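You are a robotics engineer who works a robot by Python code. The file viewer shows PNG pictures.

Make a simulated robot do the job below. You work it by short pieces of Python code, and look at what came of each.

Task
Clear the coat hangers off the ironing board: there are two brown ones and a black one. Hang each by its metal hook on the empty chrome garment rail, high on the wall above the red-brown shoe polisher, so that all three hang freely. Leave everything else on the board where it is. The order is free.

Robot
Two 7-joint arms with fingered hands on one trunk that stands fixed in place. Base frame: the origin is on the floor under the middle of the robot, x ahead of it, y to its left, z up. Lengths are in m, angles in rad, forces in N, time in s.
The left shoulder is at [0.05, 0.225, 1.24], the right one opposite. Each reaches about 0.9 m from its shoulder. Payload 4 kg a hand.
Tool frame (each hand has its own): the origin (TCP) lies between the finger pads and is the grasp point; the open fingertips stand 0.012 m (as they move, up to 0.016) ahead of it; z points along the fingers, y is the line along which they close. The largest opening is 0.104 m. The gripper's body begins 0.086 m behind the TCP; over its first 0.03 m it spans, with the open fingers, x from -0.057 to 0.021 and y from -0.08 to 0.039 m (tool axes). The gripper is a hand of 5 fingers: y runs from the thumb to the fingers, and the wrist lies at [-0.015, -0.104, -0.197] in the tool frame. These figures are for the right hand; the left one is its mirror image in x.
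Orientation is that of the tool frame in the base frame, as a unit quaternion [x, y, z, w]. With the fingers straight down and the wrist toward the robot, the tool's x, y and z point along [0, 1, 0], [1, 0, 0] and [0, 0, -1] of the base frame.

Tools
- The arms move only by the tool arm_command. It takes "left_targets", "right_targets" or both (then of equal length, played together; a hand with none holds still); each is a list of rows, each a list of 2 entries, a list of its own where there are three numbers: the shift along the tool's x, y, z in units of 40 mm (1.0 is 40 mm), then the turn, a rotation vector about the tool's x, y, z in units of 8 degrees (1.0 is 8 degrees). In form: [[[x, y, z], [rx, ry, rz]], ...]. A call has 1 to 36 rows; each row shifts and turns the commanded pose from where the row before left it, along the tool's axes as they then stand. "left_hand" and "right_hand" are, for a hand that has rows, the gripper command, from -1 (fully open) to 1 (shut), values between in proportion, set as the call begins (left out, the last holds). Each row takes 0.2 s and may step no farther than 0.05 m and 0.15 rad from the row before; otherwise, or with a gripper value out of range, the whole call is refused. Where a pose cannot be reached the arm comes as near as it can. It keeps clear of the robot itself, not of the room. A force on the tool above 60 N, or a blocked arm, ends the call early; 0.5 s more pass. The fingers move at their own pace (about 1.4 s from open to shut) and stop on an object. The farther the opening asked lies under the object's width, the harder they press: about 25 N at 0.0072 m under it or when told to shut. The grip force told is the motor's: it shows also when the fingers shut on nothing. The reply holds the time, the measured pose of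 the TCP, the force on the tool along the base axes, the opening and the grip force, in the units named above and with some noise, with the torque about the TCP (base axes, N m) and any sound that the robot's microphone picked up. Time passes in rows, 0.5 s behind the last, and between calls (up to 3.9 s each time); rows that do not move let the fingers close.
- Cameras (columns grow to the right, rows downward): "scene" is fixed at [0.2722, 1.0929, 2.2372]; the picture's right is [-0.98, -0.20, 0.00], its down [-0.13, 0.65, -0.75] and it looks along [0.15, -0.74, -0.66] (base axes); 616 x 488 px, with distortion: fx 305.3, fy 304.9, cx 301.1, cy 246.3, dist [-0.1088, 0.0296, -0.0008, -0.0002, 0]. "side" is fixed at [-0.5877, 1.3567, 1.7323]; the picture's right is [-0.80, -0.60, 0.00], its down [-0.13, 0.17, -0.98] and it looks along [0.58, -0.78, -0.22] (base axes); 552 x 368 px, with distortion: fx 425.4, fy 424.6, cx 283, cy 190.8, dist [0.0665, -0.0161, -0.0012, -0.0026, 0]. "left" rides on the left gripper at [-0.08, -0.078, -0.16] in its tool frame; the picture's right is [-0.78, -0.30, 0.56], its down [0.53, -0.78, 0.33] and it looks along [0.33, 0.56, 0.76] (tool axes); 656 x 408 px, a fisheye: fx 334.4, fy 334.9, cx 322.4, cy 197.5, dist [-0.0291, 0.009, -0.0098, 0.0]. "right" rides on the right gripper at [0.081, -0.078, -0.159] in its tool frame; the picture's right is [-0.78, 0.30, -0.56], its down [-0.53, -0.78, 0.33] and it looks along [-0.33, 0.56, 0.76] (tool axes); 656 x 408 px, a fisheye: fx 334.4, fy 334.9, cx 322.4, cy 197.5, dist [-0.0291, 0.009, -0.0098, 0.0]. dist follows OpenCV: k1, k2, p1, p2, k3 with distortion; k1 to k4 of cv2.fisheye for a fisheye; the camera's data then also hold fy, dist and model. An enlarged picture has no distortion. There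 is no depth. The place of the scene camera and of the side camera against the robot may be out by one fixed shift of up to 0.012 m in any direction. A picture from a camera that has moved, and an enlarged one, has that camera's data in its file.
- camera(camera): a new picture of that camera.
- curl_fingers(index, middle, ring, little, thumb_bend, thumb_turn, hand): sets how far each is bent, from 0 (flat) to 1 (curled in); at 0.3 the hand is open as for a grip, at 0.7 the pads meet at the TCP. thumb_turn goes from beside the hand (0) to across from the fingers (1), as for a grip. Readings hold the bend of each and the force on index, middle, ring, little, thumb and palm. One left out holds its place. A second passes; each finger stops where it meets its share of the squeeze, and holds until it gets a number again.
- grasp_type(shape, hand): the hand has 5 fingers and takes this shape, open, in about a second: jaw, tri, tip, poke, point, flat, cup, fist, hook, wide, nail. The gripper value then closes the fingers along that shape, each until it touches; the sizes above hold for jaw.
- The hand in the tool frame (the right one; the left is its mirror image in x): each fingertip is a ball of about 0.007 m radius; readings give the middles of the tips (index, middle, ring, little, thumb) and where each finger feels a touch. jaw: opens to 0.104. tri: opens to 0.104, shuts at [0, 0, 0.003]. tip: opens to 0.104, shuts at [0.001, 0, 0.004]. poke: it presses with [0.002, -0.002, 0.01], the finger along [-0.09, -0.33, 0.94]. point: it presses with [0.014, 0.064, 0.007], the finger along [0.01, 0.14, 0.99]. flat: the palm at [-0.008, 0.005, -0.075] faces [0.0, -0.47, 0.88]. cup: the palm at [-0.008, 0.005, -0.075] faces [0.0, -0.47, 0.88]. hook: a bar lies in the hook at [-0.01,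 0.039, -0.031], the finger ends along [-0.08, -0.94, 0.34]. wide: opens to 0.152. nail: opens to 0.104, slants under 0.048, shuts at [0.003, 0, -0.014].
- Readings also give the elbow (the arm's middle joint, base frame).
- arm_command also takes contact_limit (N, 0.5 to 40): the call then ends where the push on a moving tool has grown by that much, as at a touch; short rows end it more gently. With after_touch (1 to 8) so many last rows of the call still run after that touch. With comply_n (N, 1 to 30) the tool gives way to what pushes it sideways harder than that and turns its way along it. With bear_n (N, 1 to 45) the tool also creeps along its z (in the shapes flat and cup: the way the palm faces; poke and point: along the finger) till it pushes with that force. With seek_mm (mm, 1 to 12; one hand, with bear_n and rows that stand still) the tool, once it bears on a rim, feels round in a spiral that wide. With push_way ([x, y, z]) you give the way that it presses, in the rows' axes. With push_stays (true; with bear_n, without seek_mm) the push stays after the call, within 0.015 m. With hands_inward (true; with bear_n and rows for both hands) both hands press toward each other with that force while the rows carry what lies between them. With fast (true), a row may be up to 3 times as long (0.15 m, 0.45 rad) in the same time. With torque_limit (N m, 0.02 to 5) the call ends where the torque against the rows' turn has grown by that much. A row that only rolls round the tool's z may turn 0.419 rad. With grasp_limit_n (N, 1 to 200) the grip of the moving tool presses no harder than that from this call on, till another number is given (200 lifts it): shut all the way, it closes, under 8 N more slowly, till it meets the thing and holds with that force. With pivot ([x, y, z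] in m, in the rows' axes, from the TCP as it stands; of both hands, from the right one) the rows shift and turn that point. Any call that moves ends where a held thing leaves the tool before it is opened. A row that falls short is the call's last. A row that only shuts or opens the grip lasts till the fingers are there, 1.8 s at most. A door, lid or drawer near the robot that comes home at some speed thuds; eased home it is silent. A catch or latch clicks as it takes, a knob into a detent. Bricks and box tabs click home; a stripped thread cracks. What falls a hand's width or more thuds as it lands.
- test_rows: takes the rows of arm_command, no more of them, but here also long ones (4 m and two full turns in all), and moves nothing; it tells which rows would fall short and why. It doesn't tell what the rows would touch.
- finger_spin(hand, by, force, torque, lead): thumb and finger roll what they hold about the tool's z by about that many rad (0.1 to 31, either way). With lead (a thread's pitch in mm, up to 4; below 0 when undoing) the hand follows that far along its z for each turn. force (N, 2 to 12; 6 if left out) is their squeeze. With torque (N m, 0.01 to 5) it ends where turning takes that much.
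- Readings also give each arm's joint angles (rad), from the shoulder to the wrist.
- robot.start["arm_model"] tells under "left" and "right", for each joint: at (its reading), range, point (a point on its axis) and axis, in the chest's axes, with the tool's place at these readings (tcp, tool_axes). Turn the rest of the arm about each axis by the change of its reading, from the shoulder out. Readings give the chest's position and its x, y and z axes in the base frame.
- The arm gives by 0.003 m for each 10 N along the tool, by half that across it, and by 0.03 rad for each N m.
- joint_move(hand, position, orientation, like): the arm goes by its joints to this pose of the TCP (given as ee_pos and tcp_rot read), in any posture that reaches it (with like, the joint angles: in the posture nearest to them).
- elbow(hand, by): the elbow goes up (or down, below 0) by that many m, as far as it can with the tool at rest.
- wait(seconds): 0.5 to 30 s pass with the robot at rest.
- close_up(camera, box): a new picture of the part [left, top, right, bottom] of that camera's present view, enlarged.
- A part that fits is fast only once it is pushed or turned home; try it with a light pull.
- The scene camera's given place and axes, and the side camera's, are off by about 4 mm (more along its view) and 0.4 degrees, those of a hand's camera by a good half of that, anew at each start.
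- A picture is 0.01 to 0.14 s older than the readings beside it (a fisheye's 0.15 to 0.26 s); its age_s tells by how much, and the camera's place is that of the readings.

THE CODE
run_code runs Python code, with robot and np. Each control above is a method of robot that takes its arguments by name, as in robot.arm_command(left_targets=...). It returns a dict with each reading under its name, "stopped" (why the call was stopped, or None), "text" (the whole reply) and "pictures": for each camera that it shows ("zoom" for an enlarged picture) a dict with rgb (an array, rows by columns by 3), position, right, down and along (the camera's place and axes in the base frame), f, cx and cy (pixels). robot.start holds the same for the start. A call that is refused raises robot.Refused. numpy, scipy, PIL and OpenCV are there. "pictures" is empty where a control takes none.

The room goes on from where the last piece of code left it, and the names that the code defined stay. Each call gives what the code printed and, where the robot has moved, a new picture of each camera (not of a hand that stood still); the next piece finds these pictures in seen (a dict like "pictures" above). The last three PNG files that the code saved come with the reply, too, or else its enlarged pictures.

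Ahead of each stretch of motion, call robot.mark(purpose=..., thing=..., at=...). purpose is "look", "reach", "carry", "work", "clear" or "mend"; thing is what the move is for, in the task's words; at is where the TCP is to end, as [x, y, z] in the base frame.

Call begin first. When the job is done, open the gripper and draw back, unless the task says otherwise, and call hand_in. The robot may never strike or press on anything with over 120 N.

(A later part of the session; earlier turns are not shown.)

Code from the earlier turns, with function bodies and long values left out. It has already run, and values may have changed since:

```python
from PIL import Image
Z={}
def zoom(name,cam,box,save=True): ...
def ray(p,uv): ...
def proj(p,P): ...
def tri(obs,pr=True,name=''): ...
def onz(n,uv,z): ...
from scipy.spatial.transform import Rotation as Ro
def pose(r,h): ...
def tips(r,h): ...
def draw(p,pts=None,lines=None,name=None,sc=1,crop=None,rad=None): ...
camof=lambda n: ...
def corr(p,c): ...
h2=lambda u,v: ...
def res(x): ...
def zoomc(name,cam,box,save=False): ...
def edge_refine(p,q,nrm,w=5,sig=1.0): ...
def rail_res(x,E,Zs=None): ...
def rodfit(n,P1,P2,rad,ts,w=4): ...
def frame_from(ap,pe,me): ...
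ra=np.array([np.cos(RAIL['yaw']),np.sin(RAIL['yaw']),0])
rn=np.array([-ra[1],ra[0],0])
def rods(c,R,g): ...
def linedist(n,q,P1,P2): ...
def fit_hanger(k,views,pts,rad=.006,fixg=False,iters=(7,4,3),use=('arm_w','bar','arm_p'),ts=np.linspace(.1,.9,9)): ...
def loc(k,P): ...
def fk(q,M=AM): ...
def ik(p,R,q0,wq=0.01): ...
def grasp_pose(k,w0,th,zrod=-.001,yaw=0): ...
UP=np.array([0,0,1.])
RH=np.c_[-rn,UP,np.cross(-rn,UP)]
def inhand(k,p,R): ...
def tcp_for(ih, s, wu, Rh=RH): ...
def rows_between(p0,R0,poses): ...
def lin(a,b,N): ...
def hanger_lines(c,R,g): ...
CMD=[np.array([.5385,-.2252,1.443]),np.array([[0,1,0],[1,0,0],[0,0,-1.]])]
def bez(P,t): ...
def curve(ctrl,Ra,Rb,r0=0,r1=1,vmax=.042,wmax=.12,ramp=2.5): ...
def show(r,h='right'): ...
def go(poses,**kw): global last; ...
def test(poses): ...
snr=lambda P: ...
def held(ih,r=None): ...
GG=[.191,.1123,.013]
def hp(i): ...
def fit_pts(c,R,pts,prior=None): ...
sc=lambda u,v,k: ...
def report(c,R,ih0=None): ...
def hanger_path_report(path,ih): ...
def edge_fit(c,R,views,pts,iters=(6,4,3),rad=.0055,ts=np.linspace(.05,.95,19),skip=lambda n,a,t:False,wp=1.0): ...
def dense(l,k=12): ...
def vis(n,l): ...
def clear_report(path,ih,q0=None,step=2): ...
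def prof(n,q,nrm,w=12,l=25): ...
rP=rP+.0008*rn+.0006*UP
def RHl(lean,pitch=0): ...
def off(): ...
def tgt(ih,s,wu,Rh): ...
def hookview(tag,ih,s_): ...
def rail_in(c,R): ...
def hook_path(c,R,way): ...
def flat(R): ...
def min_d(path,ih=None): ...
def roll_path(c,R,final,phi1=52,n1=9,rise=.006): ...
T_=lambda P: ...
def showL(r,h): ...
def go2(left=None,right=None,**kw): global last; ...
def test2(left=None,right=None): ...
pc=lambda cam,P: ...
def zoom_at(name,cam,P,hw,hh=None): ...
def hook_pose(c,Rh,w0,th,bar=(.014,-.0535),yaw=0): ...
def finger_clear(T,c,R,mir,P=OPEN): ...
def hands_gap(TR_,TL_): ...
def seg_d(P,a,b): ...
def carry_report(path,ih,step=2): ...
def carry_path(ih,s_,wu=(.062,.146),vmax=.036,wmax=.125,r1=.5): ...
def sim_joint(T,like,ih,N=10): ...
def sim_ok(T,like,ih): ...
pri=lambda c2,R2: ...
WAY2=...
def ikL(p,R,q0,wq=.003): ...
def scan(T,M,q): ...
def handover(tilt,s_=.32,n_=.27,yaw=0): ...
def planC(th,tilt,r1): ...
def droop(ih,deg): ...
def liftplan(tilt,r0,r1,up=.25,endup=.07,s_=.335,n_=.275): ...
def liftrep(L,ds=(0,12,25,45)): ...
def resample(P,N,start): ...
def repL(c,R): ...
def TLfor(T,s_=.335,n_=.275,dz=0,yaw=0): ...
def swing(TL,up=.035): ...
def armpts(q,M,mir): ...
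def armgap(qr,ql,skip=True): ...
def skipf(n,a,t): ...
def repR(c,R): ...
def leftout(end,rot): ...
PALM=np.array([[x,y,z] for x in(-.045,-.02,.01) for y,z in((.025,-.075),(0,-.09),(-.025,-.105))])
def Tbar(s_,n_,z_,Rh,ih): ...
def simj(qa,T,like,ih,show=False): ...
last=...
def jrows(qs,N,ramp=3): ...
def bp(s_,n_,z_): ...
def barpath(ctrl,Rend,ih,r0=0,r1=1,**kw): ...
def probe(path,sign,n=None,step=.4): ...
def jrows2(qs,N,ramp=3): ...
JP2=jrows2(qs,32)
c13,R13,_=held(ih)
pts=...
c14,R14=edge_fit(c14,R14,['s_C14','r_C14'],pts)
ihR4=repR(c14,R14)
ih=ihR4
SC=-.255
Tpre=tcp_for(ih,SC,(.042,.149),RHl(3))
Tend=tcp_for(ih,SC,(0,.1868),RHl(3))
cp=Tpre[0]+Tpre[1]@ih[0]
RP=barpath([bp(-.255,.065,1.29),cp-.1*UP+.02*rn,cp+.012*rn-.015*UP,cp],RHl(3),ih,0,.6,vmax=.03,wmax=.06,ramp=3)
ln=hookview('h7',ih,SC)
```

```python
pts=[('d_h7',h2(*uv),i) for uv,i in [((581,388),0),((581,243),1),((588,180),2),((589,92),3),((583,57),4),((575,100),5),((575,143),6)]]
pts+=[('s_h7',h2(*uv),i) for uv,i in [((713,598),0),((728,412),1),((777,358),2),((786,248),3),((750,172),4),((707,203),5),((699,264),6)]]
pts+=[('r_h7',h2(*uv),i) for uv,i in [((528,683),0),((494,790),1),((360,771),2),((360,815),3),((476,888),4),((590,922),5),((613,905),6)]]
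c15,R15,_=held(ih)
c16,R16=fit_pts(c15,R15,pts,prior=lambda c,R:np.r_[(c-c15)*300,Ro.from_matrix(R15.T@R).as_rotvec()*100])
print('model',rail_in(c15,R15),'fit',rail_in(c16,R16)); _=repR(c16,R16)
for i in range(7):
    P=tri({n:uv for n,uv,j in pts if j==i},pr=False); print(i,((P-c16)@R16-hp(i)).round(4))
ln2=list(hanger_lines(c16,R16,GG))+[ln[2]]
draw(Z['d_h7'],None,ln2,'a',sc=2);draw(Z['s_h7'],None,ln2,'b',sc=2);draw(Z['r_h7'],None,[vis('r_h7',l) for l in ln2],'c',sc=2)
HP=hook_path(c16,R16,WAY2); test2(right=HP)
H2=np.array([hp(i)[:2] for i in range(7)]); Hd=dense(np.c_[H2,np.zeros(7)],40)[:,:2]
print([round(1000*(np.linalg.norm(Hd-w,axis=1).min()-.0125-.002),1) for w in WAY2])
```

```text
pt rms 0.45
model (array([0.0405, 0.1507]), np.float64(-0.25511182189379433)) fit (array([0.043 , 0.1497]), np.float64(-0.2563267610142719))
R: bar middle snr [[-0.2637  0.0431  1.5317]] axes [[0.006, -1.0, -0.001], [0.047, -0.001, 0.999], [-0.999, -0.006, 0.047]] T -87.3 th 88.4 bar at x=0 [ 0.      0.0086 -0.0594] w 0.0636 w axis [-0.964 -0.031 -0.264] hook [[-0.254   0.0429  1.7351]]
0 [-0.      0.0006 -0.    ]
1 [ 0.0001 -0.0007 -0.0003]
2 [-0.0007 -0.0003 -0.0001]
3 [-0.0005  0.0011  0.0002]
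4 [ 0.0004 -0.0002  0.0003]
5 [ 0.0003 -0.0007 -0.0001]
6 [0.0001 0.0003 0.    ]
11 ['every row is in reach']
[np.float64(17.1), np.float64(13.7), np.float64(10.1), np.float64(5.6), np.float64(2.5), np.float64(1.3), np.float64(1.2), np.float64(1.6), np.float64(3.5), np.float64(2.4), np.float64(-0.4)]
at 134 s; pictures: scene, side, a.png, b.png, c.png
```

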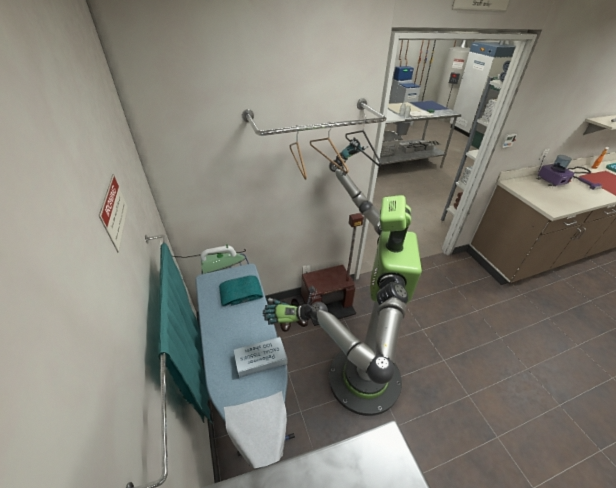

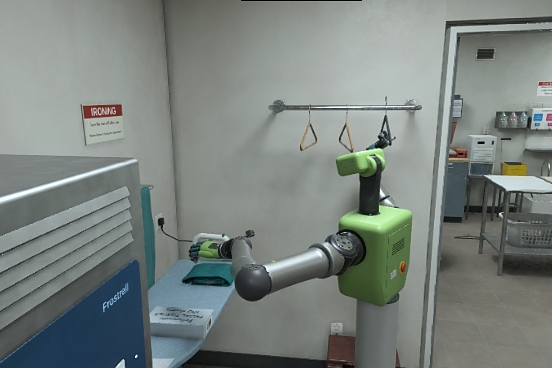

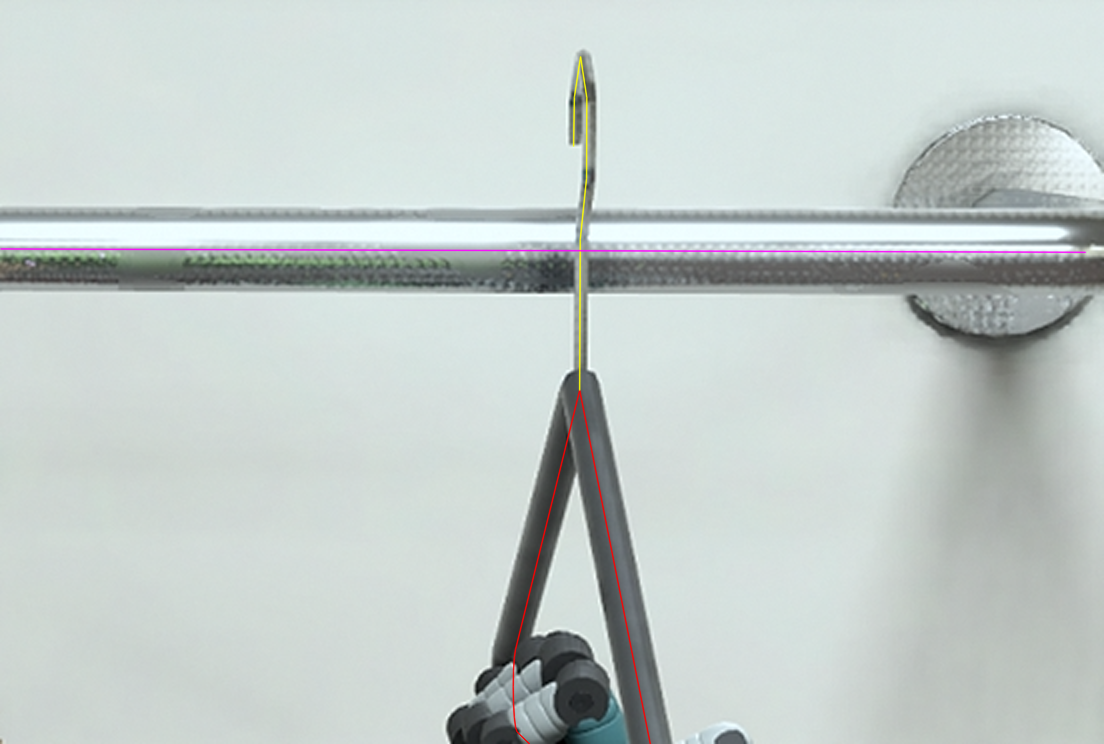

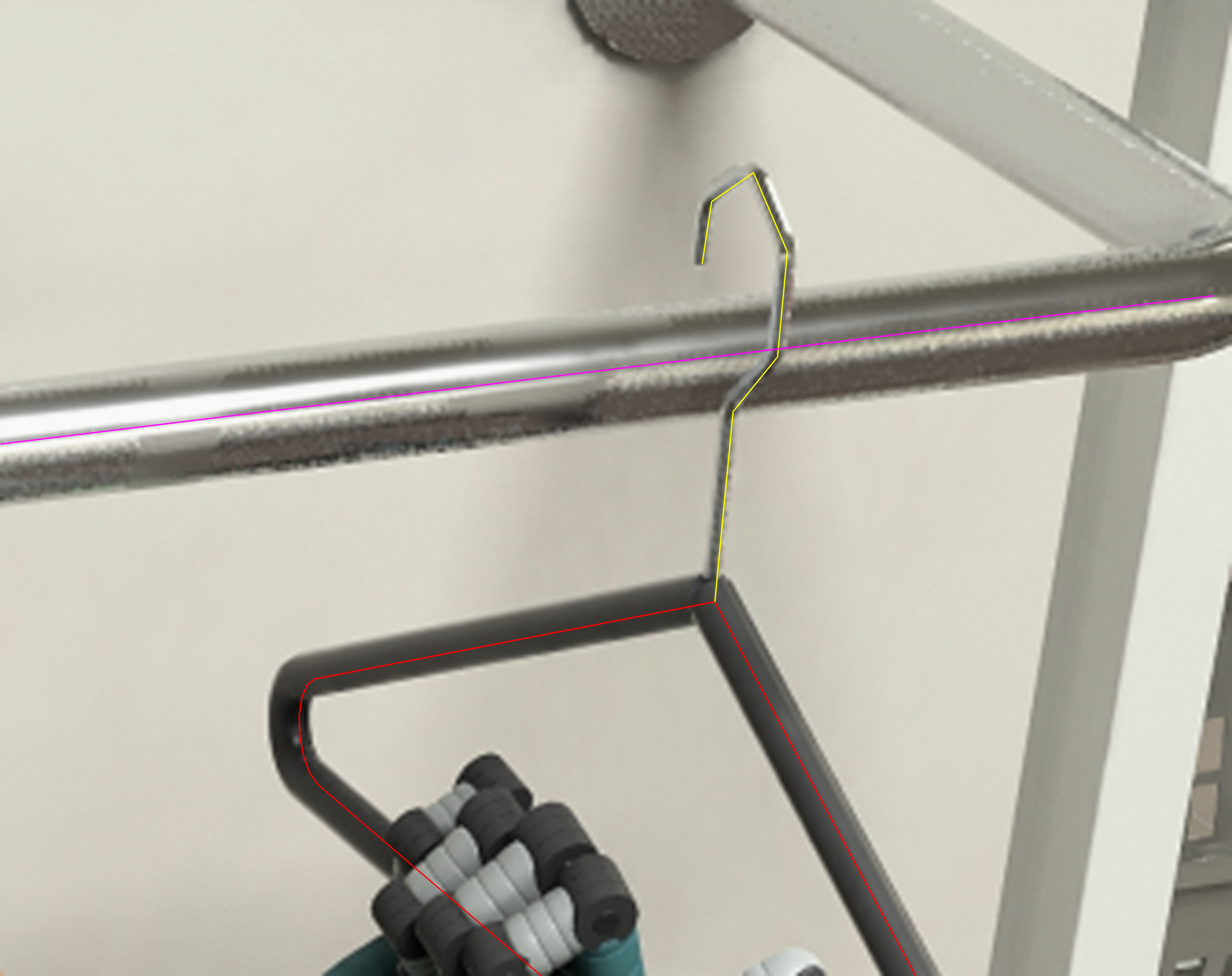

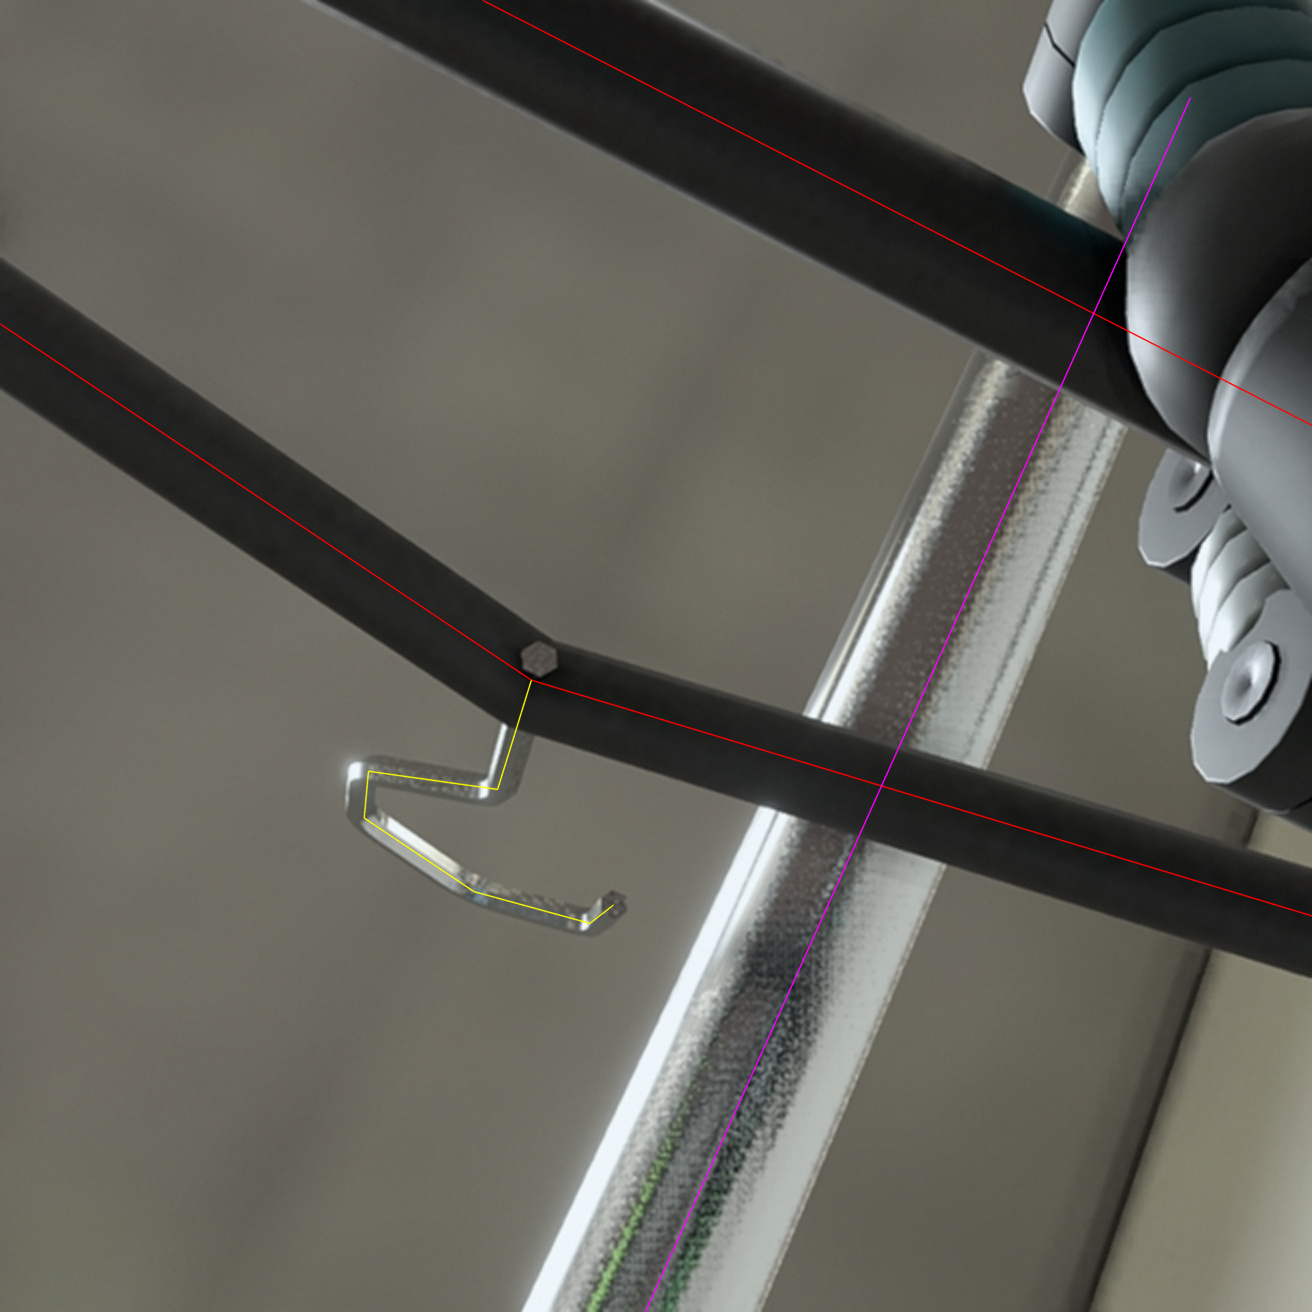

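```python
HP=[(p+.0005*rn,R) for p,R in HP]
robot.mark(purpose='carry',thing='black coat hanger',at=HP[-1][0].round(3).tolist())
r=go2(right=HP,contact_limit=3)
p,Rt=pose(last,'right')
ihR5=(ih[0]+ (CMD[1].T@(c16-c15)),CMD[1].T@R16)
ln=hookview('h8',ihR5,SC); print(rail_in(*held(ihR5)[:2]))
zoomc('r_h8','right',[170,140,350,320]); draw(Z['r_h8'],None,[vis('r_h8',l) for l in ln],'c',sc=2)
```

```text
r ee_pos [0.2984, -0.6334, 1.5537]
r force [0.7, 0.5, -0.6]
r ft_torque [-0.02, -0.02, 0.01]
r finger_gap 0.0002
r grasp_force 25.2
r bend [1.0, 1.0, 1.0, 1.0, 0.82, 0.13]
r finger forces [2.7, 0.5, 2.0, 4.7, 0.3, 1.5]
r fingertips [[0.0072, -0.0011, -0.0647], [-0.0097, -0.003, -0.068], [-0.0278, -0.0058, -0.0749], [-0.0439, -0.0023, -0.0691], [0.0392, 0.0531, -0.0441]]
r joint angles [0.834, 1.136, 0.033, 1.274, 1.145, 1.44, 0.838]
r elbow [0.1706, -0.5438, 1.1542]
t 137.3 stopped None err to cmd [0.1212 1.0024 1.0196] [0.0084 0.1689 0.1189]
>> right_touch: [[0.0069, 0.0034, -0.06], [-0.011, 0.002, -0.0658], [-0.0279, 0.0107, -0.0645], [-0.0448, 0.0007, -0.0697], -]
(array([0.0023, 0.1842]), np.float64(-0.2551024645747267))
at 137 s; pictures: scene, right, side, a.png, b.png, c.png
```

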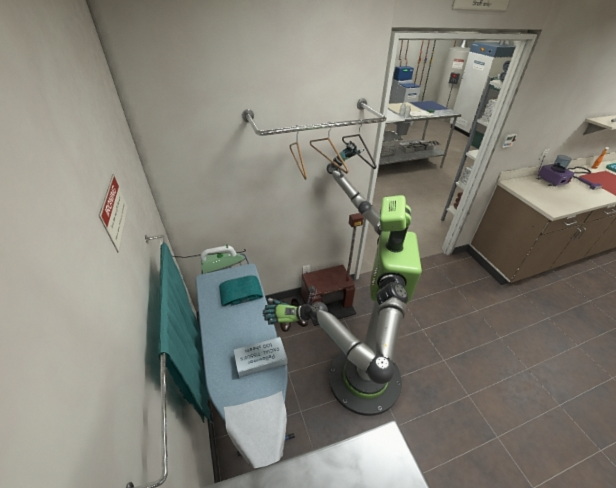

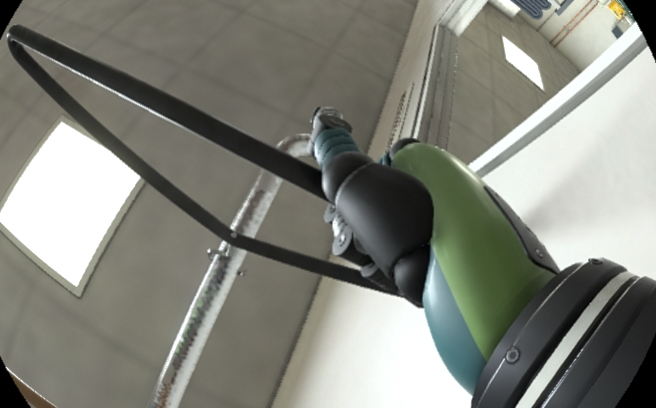

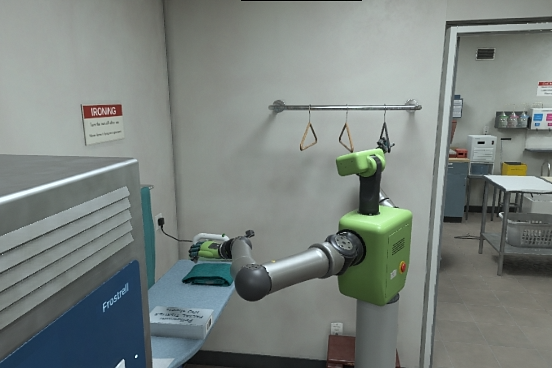

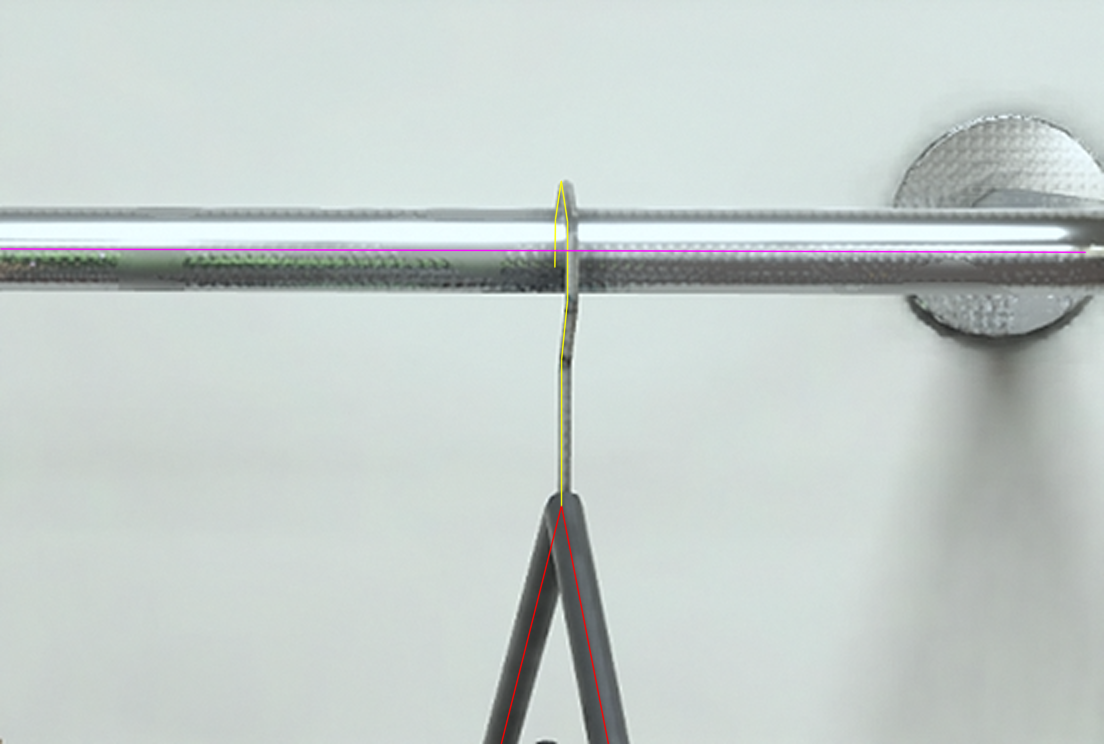

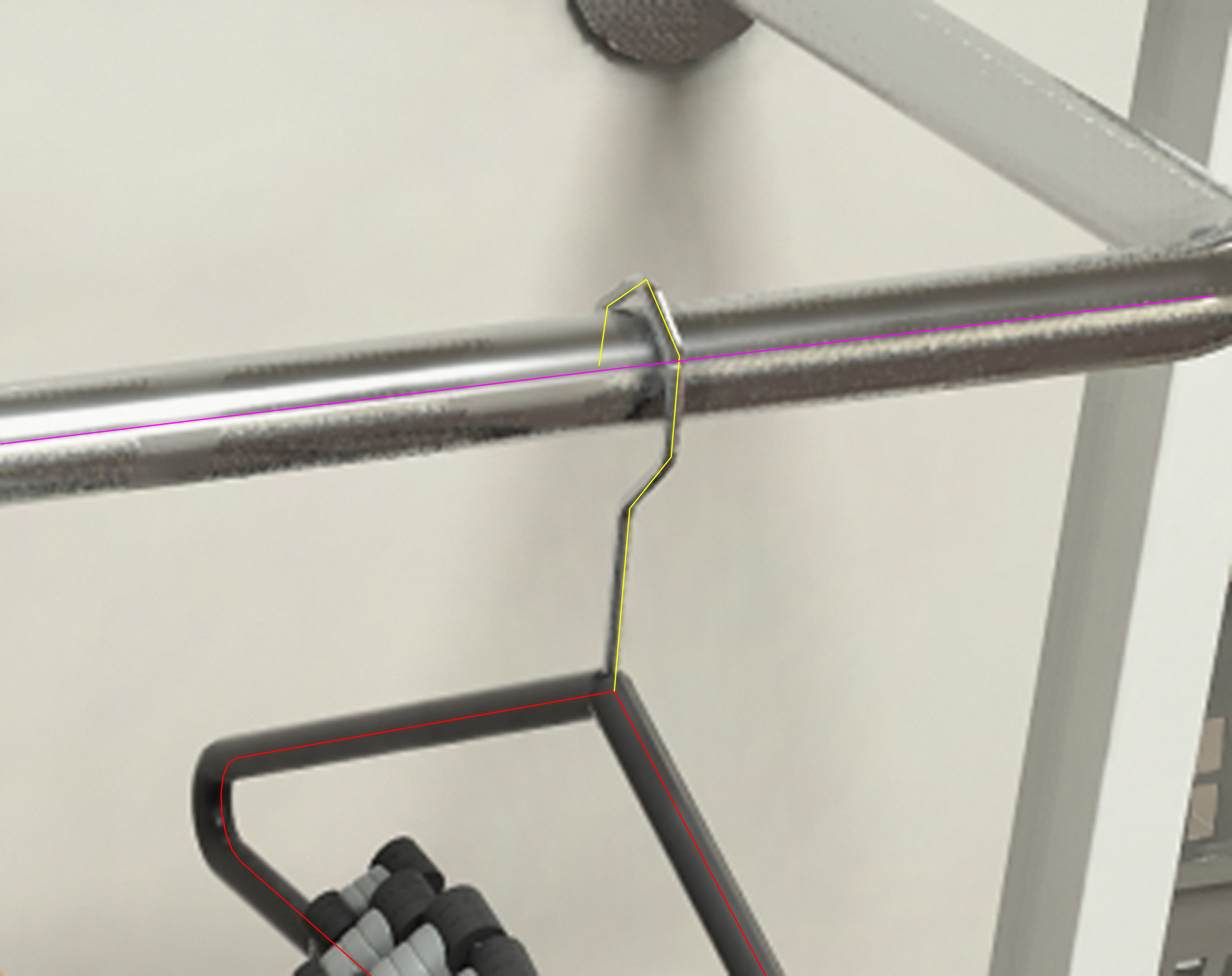

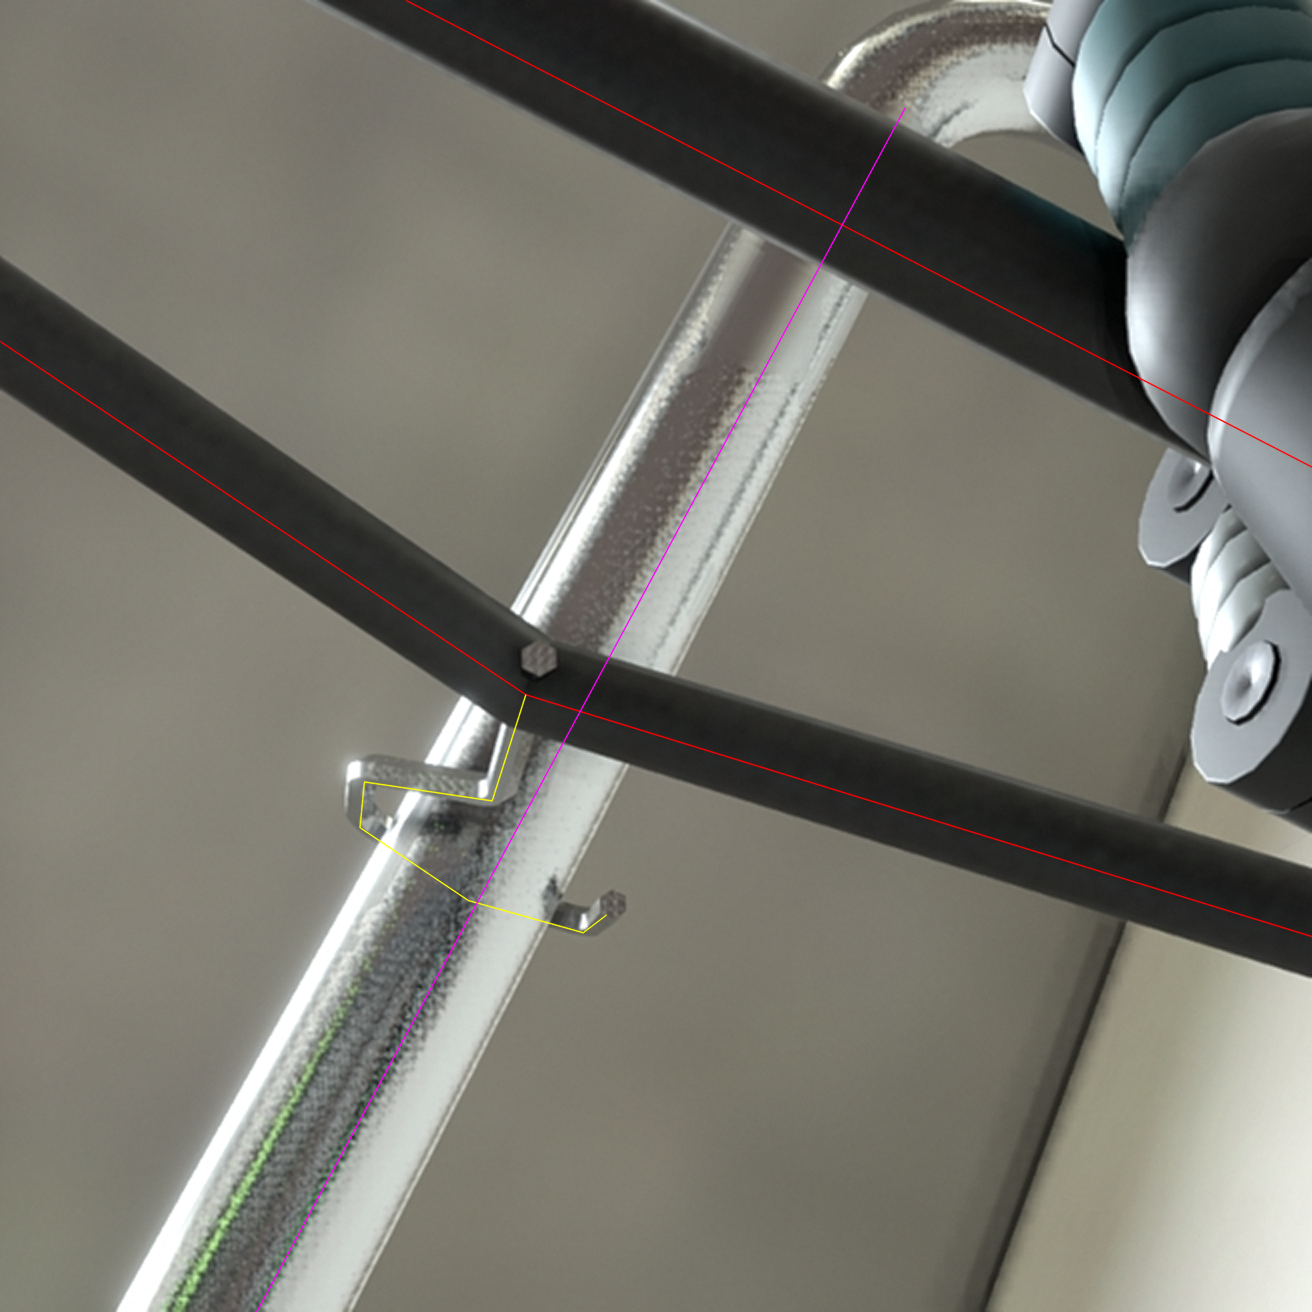

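```python
p0,R0=CMD[0]-.003*UP,CMD[1]
cF,RF=rP+SC*ra-.1868*UP,RH
Re=Ro.from_rotvec(-rn*np.radians(-25)).as_matrix()@R0
print('tool z after',(Re[:,2]@np.c_[ra,rn,UP]).round(2))
EX=[(p0,R0)]*6+curve([p0,p0-.035*UP-.016*ra,p0-.12*UP-.05*ra,p0-.26*UP+.02*ra+.06*rn],R0,Re,.4,1,vmax=.032,ramp=4)
print([float(finger_clear(T,cF,RF,1).min()) for T in EX[5:]],[float(finger_clear(T,cF,RF,1,PALM).min()) for T in EX[5:]],min_d(EX).min())
t=robot.test_rows(right_targets=rows_between(CMD[0],CMD[1],EX))['text']; print(t.split('\n')[0])
q=np.array(last['right_joint angles'])
for T in EX: q,e=ik(*T,q)
J=fk(q)[2]; print(q.round(2),snr(J[3]),snr(J[5]),snr(EX[-1][0]))
```

```text
tool z after [0.48 0.27 0.84]
[13.0, 17.0, 28.0, 26.0, 33.0, 51.0, 67.0, 82.0, 97.0, 114.0, 132.0, 151.0, 166.0, 174.0, 177.0] [7.0, 11.0, 22.0, 41.0, 64.0, 91.0, 113.0, 132.0, 151.0, 169.0, 189.0, 208.0, 222.0, 231.0, 234.0] 0.147
every row is in reach
[-0.21  0.88  0.55  1.54  0.83  1.65  1.01] [[-0.4286  0.2051  1.0253]] [[-0.2329 -0.0562  1.0772]] [[-0.2313  0.0138  1.2897]]
at 137 s; pictures: scene, side
```

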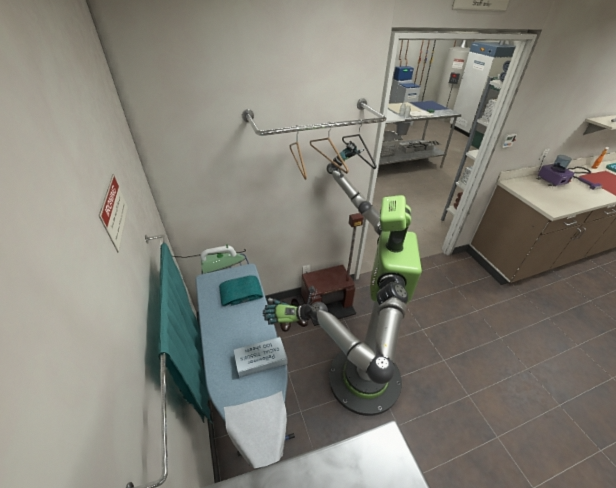

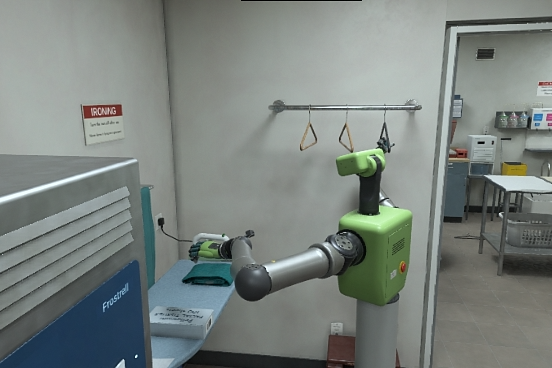

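```python
EX=[(p0,R0)]*6+curve([p0,p0-.035*UP-.016*ra,p0-.12*UP-.05*ra,p0-.23*UP+.03*ra+.06*rn],R0,Re,.4,1,vmax=.032,ramp=4)
t=robot.test_rows(right_targets=rows_between(CMD[0],CMD[1],EX))['text']
if 'every row is in reach' in t:
    robot.mark(purpose='clear',thing='black coat hanger',at=EX[-1][0].round(3).tolist())
    r=go2(right=EX,right_hand=-1)
    zoomc('d_f1','side',[265,85,430,195],True); zoomc('s_f1','scene',[270,105,400,208],True)
```

```text
r ee_pos [0.2951, -0.5668, 1.3178]
r force [-0.1, 0.7, 0.2]
r ft_torque [0.01, 0.01, -0.03]
r finger_gap 0.0399
r grasp_force 0.0
r bend [0.59, 0.53, 0.59, 0.68, 0.77, 0.13]
r finger forces [0.0, 0.0, 0.0, 0.1, 0.0, 0.0]
r fingertips [[0.0076, 0.0328, -0.0165], [-0.0108, 0.0367, -0.0107], [-0.0278, 0.031, -0.016], [-0.0471, 0.0204, -0.0305], [0.0491, 0.0478, -0.042]]
r joint angles [-0.209, 0.937, 0.541, 1.578, 0.885, 1.611, 0.946]
r elbow [0.0255, -0.5126, 1.0429]
t 141.5 stopped None err to cmd [-0.3288  0.581  -1.8804] [-0.0317 -0.2511  0.0417]
at 142 s; pictures: scene, right, side, d_f1.png, s_f1.png
```

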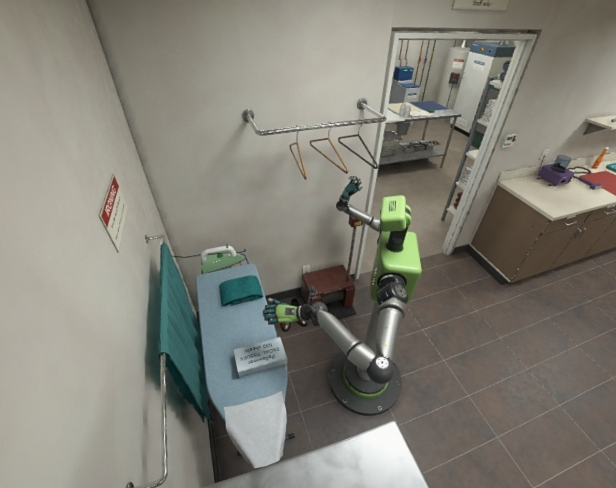

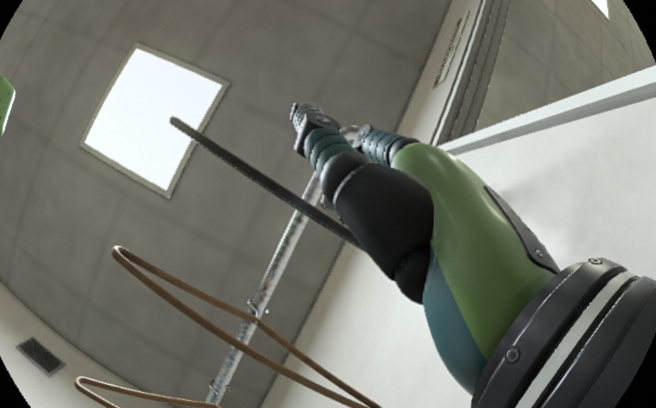

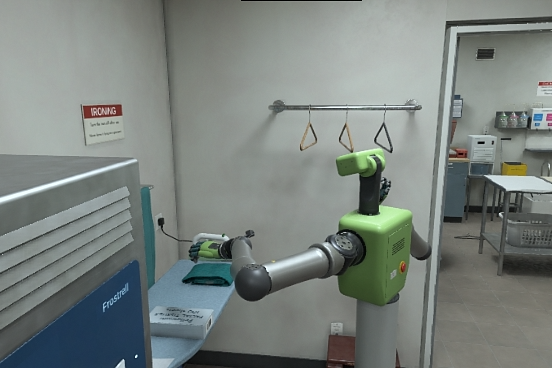

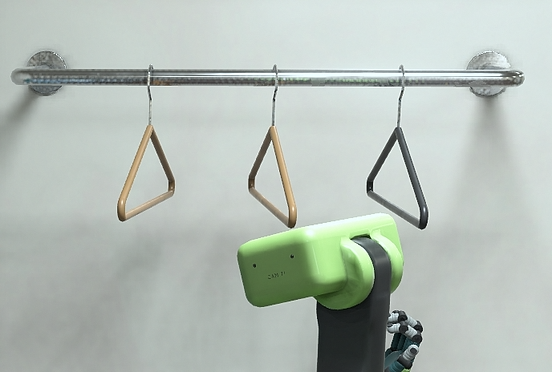

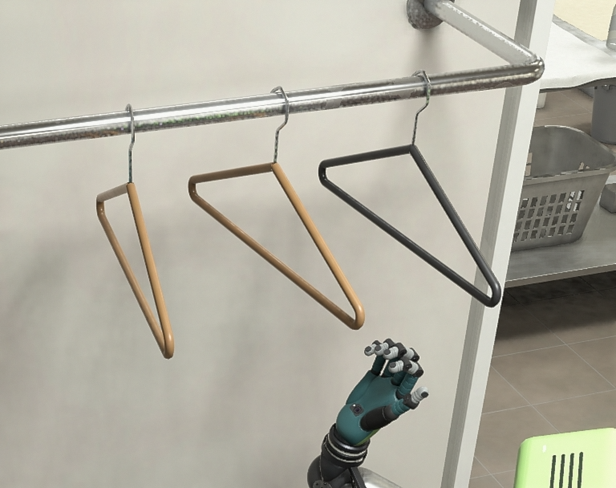

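```python
a=zoomc('d_f2','side',[265,85,430,195])['rgb']; b=Z['d_f1']['rgb']
Image.fromarray(np.vstack([b,a])).save('a.png')
now=robot.camera(camera='scene')['pictures']['scene']['rgb']; st=robot.start['pictures']['scene']['rgb']
box=(150,230,330,480)
im=np.hstack([np.array(Image.fromarray(x).crop(box).resize((720,1000),Image.BICUBIC)) for x in (st,now)]); Image.fromarray(im).save('b.png')
zoomc('s_f3','scene',[288,112,372,145],False); Image.fromarray(Z['s_f3']['rgb']).resize((Z['s_f3']['rgb'].shape[1]*2,Z['s_f3']['rgb'].shape[0]*2),Image.BICUBIC).save('c.png')
```

```text
at 142 s; pictures: a.png, b.png, c.png
```

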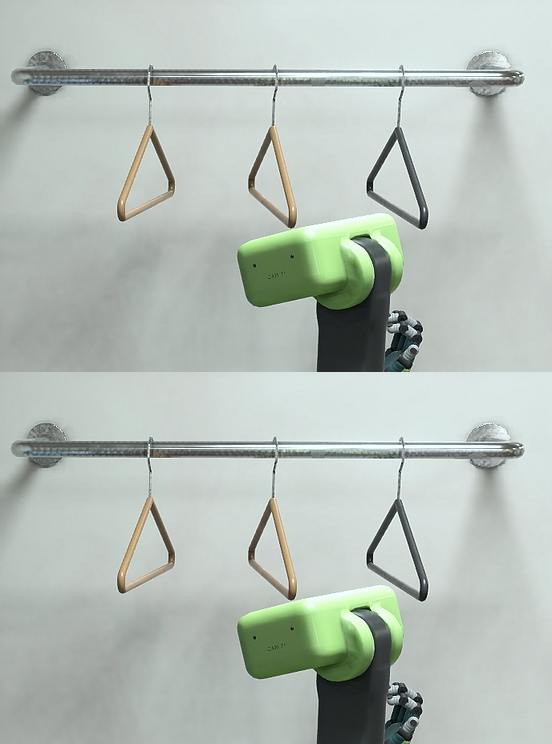

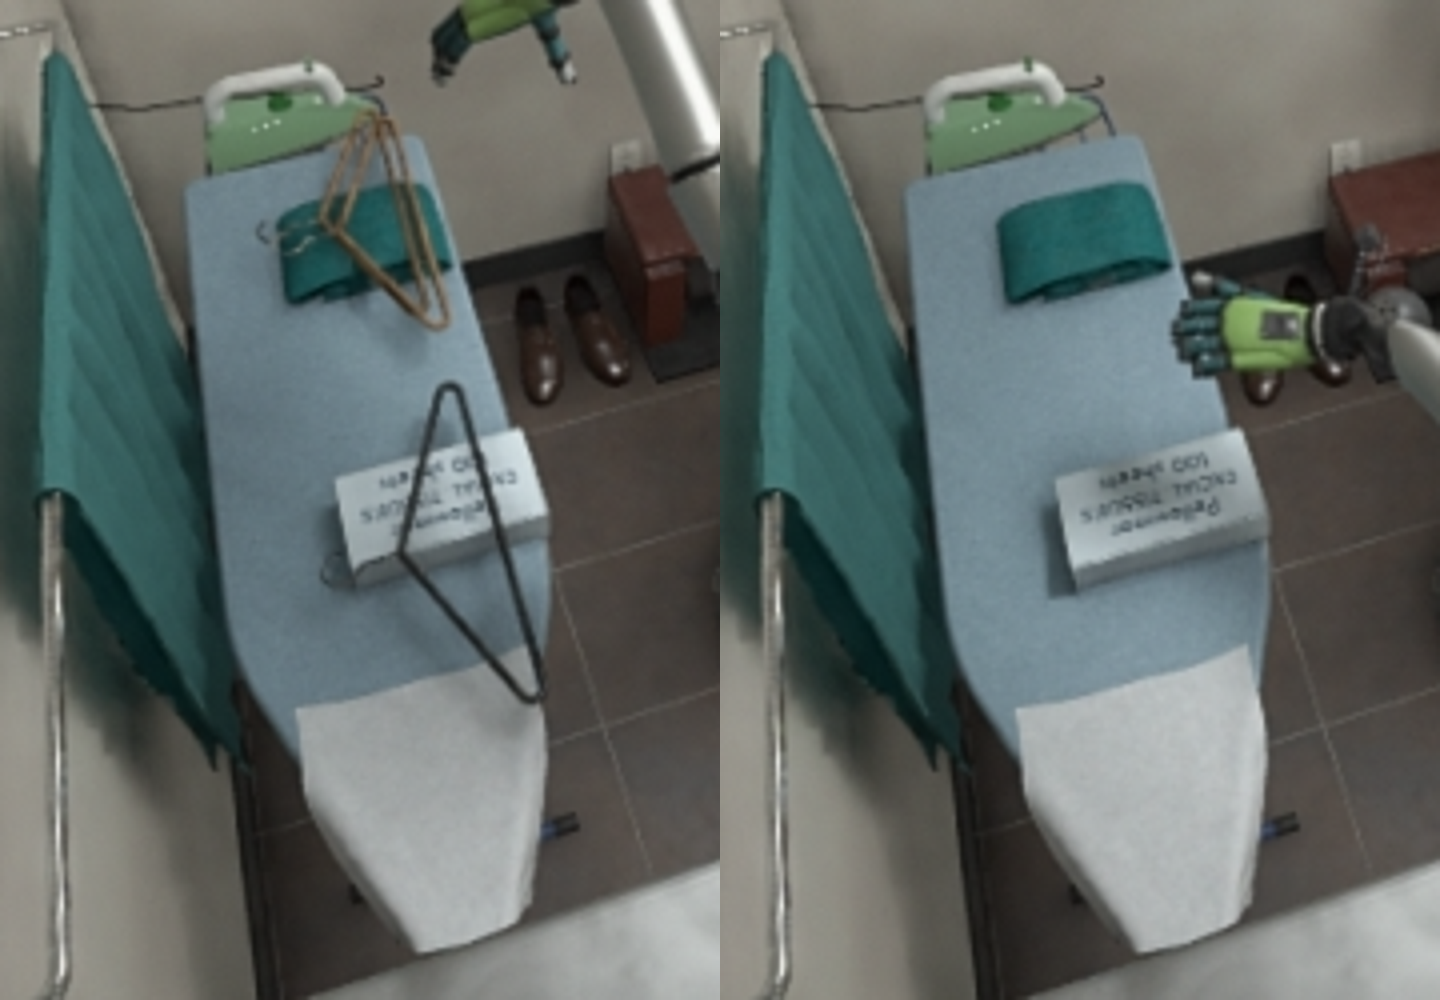

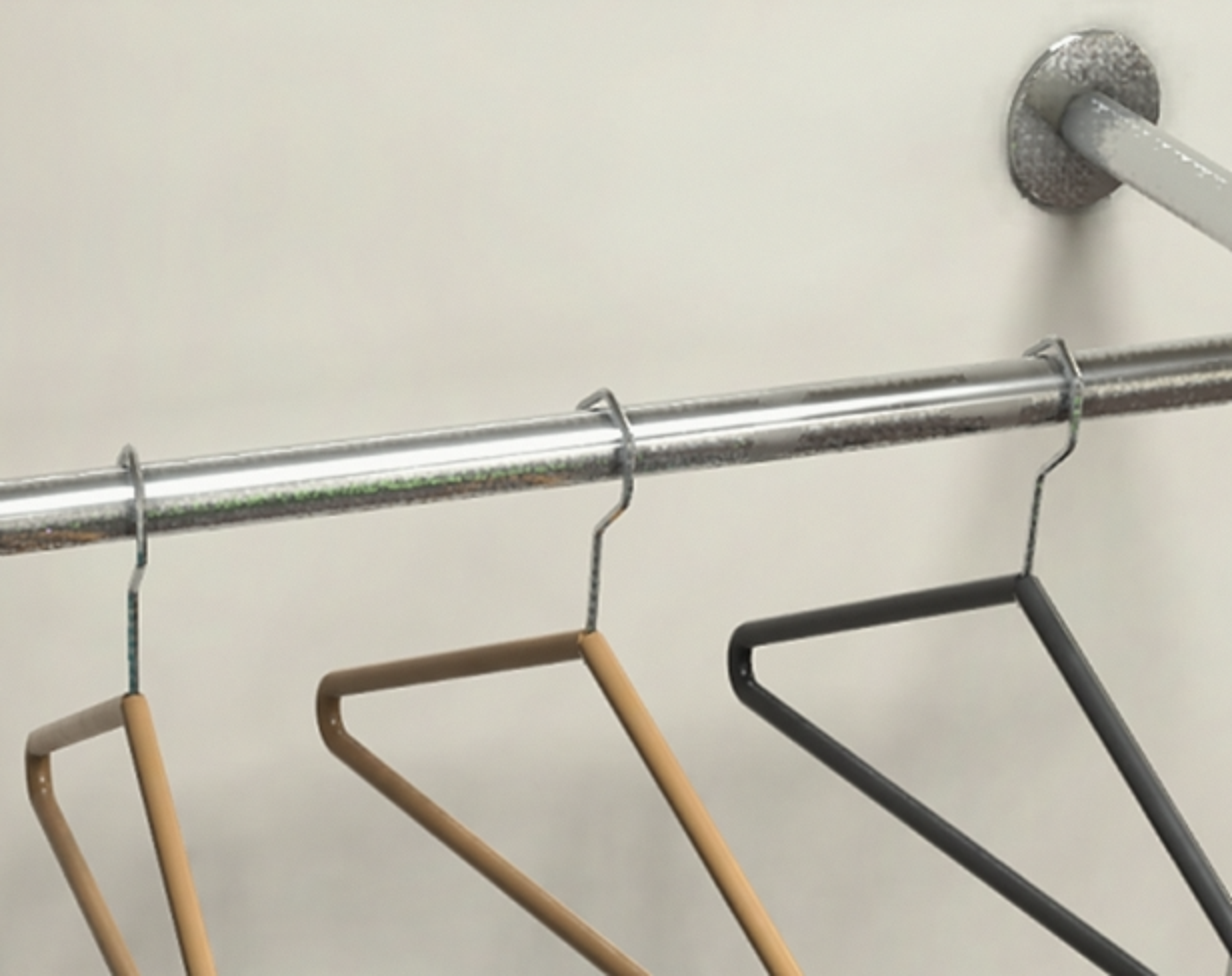

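Request:
hand_in()

```text
Handed in.
```

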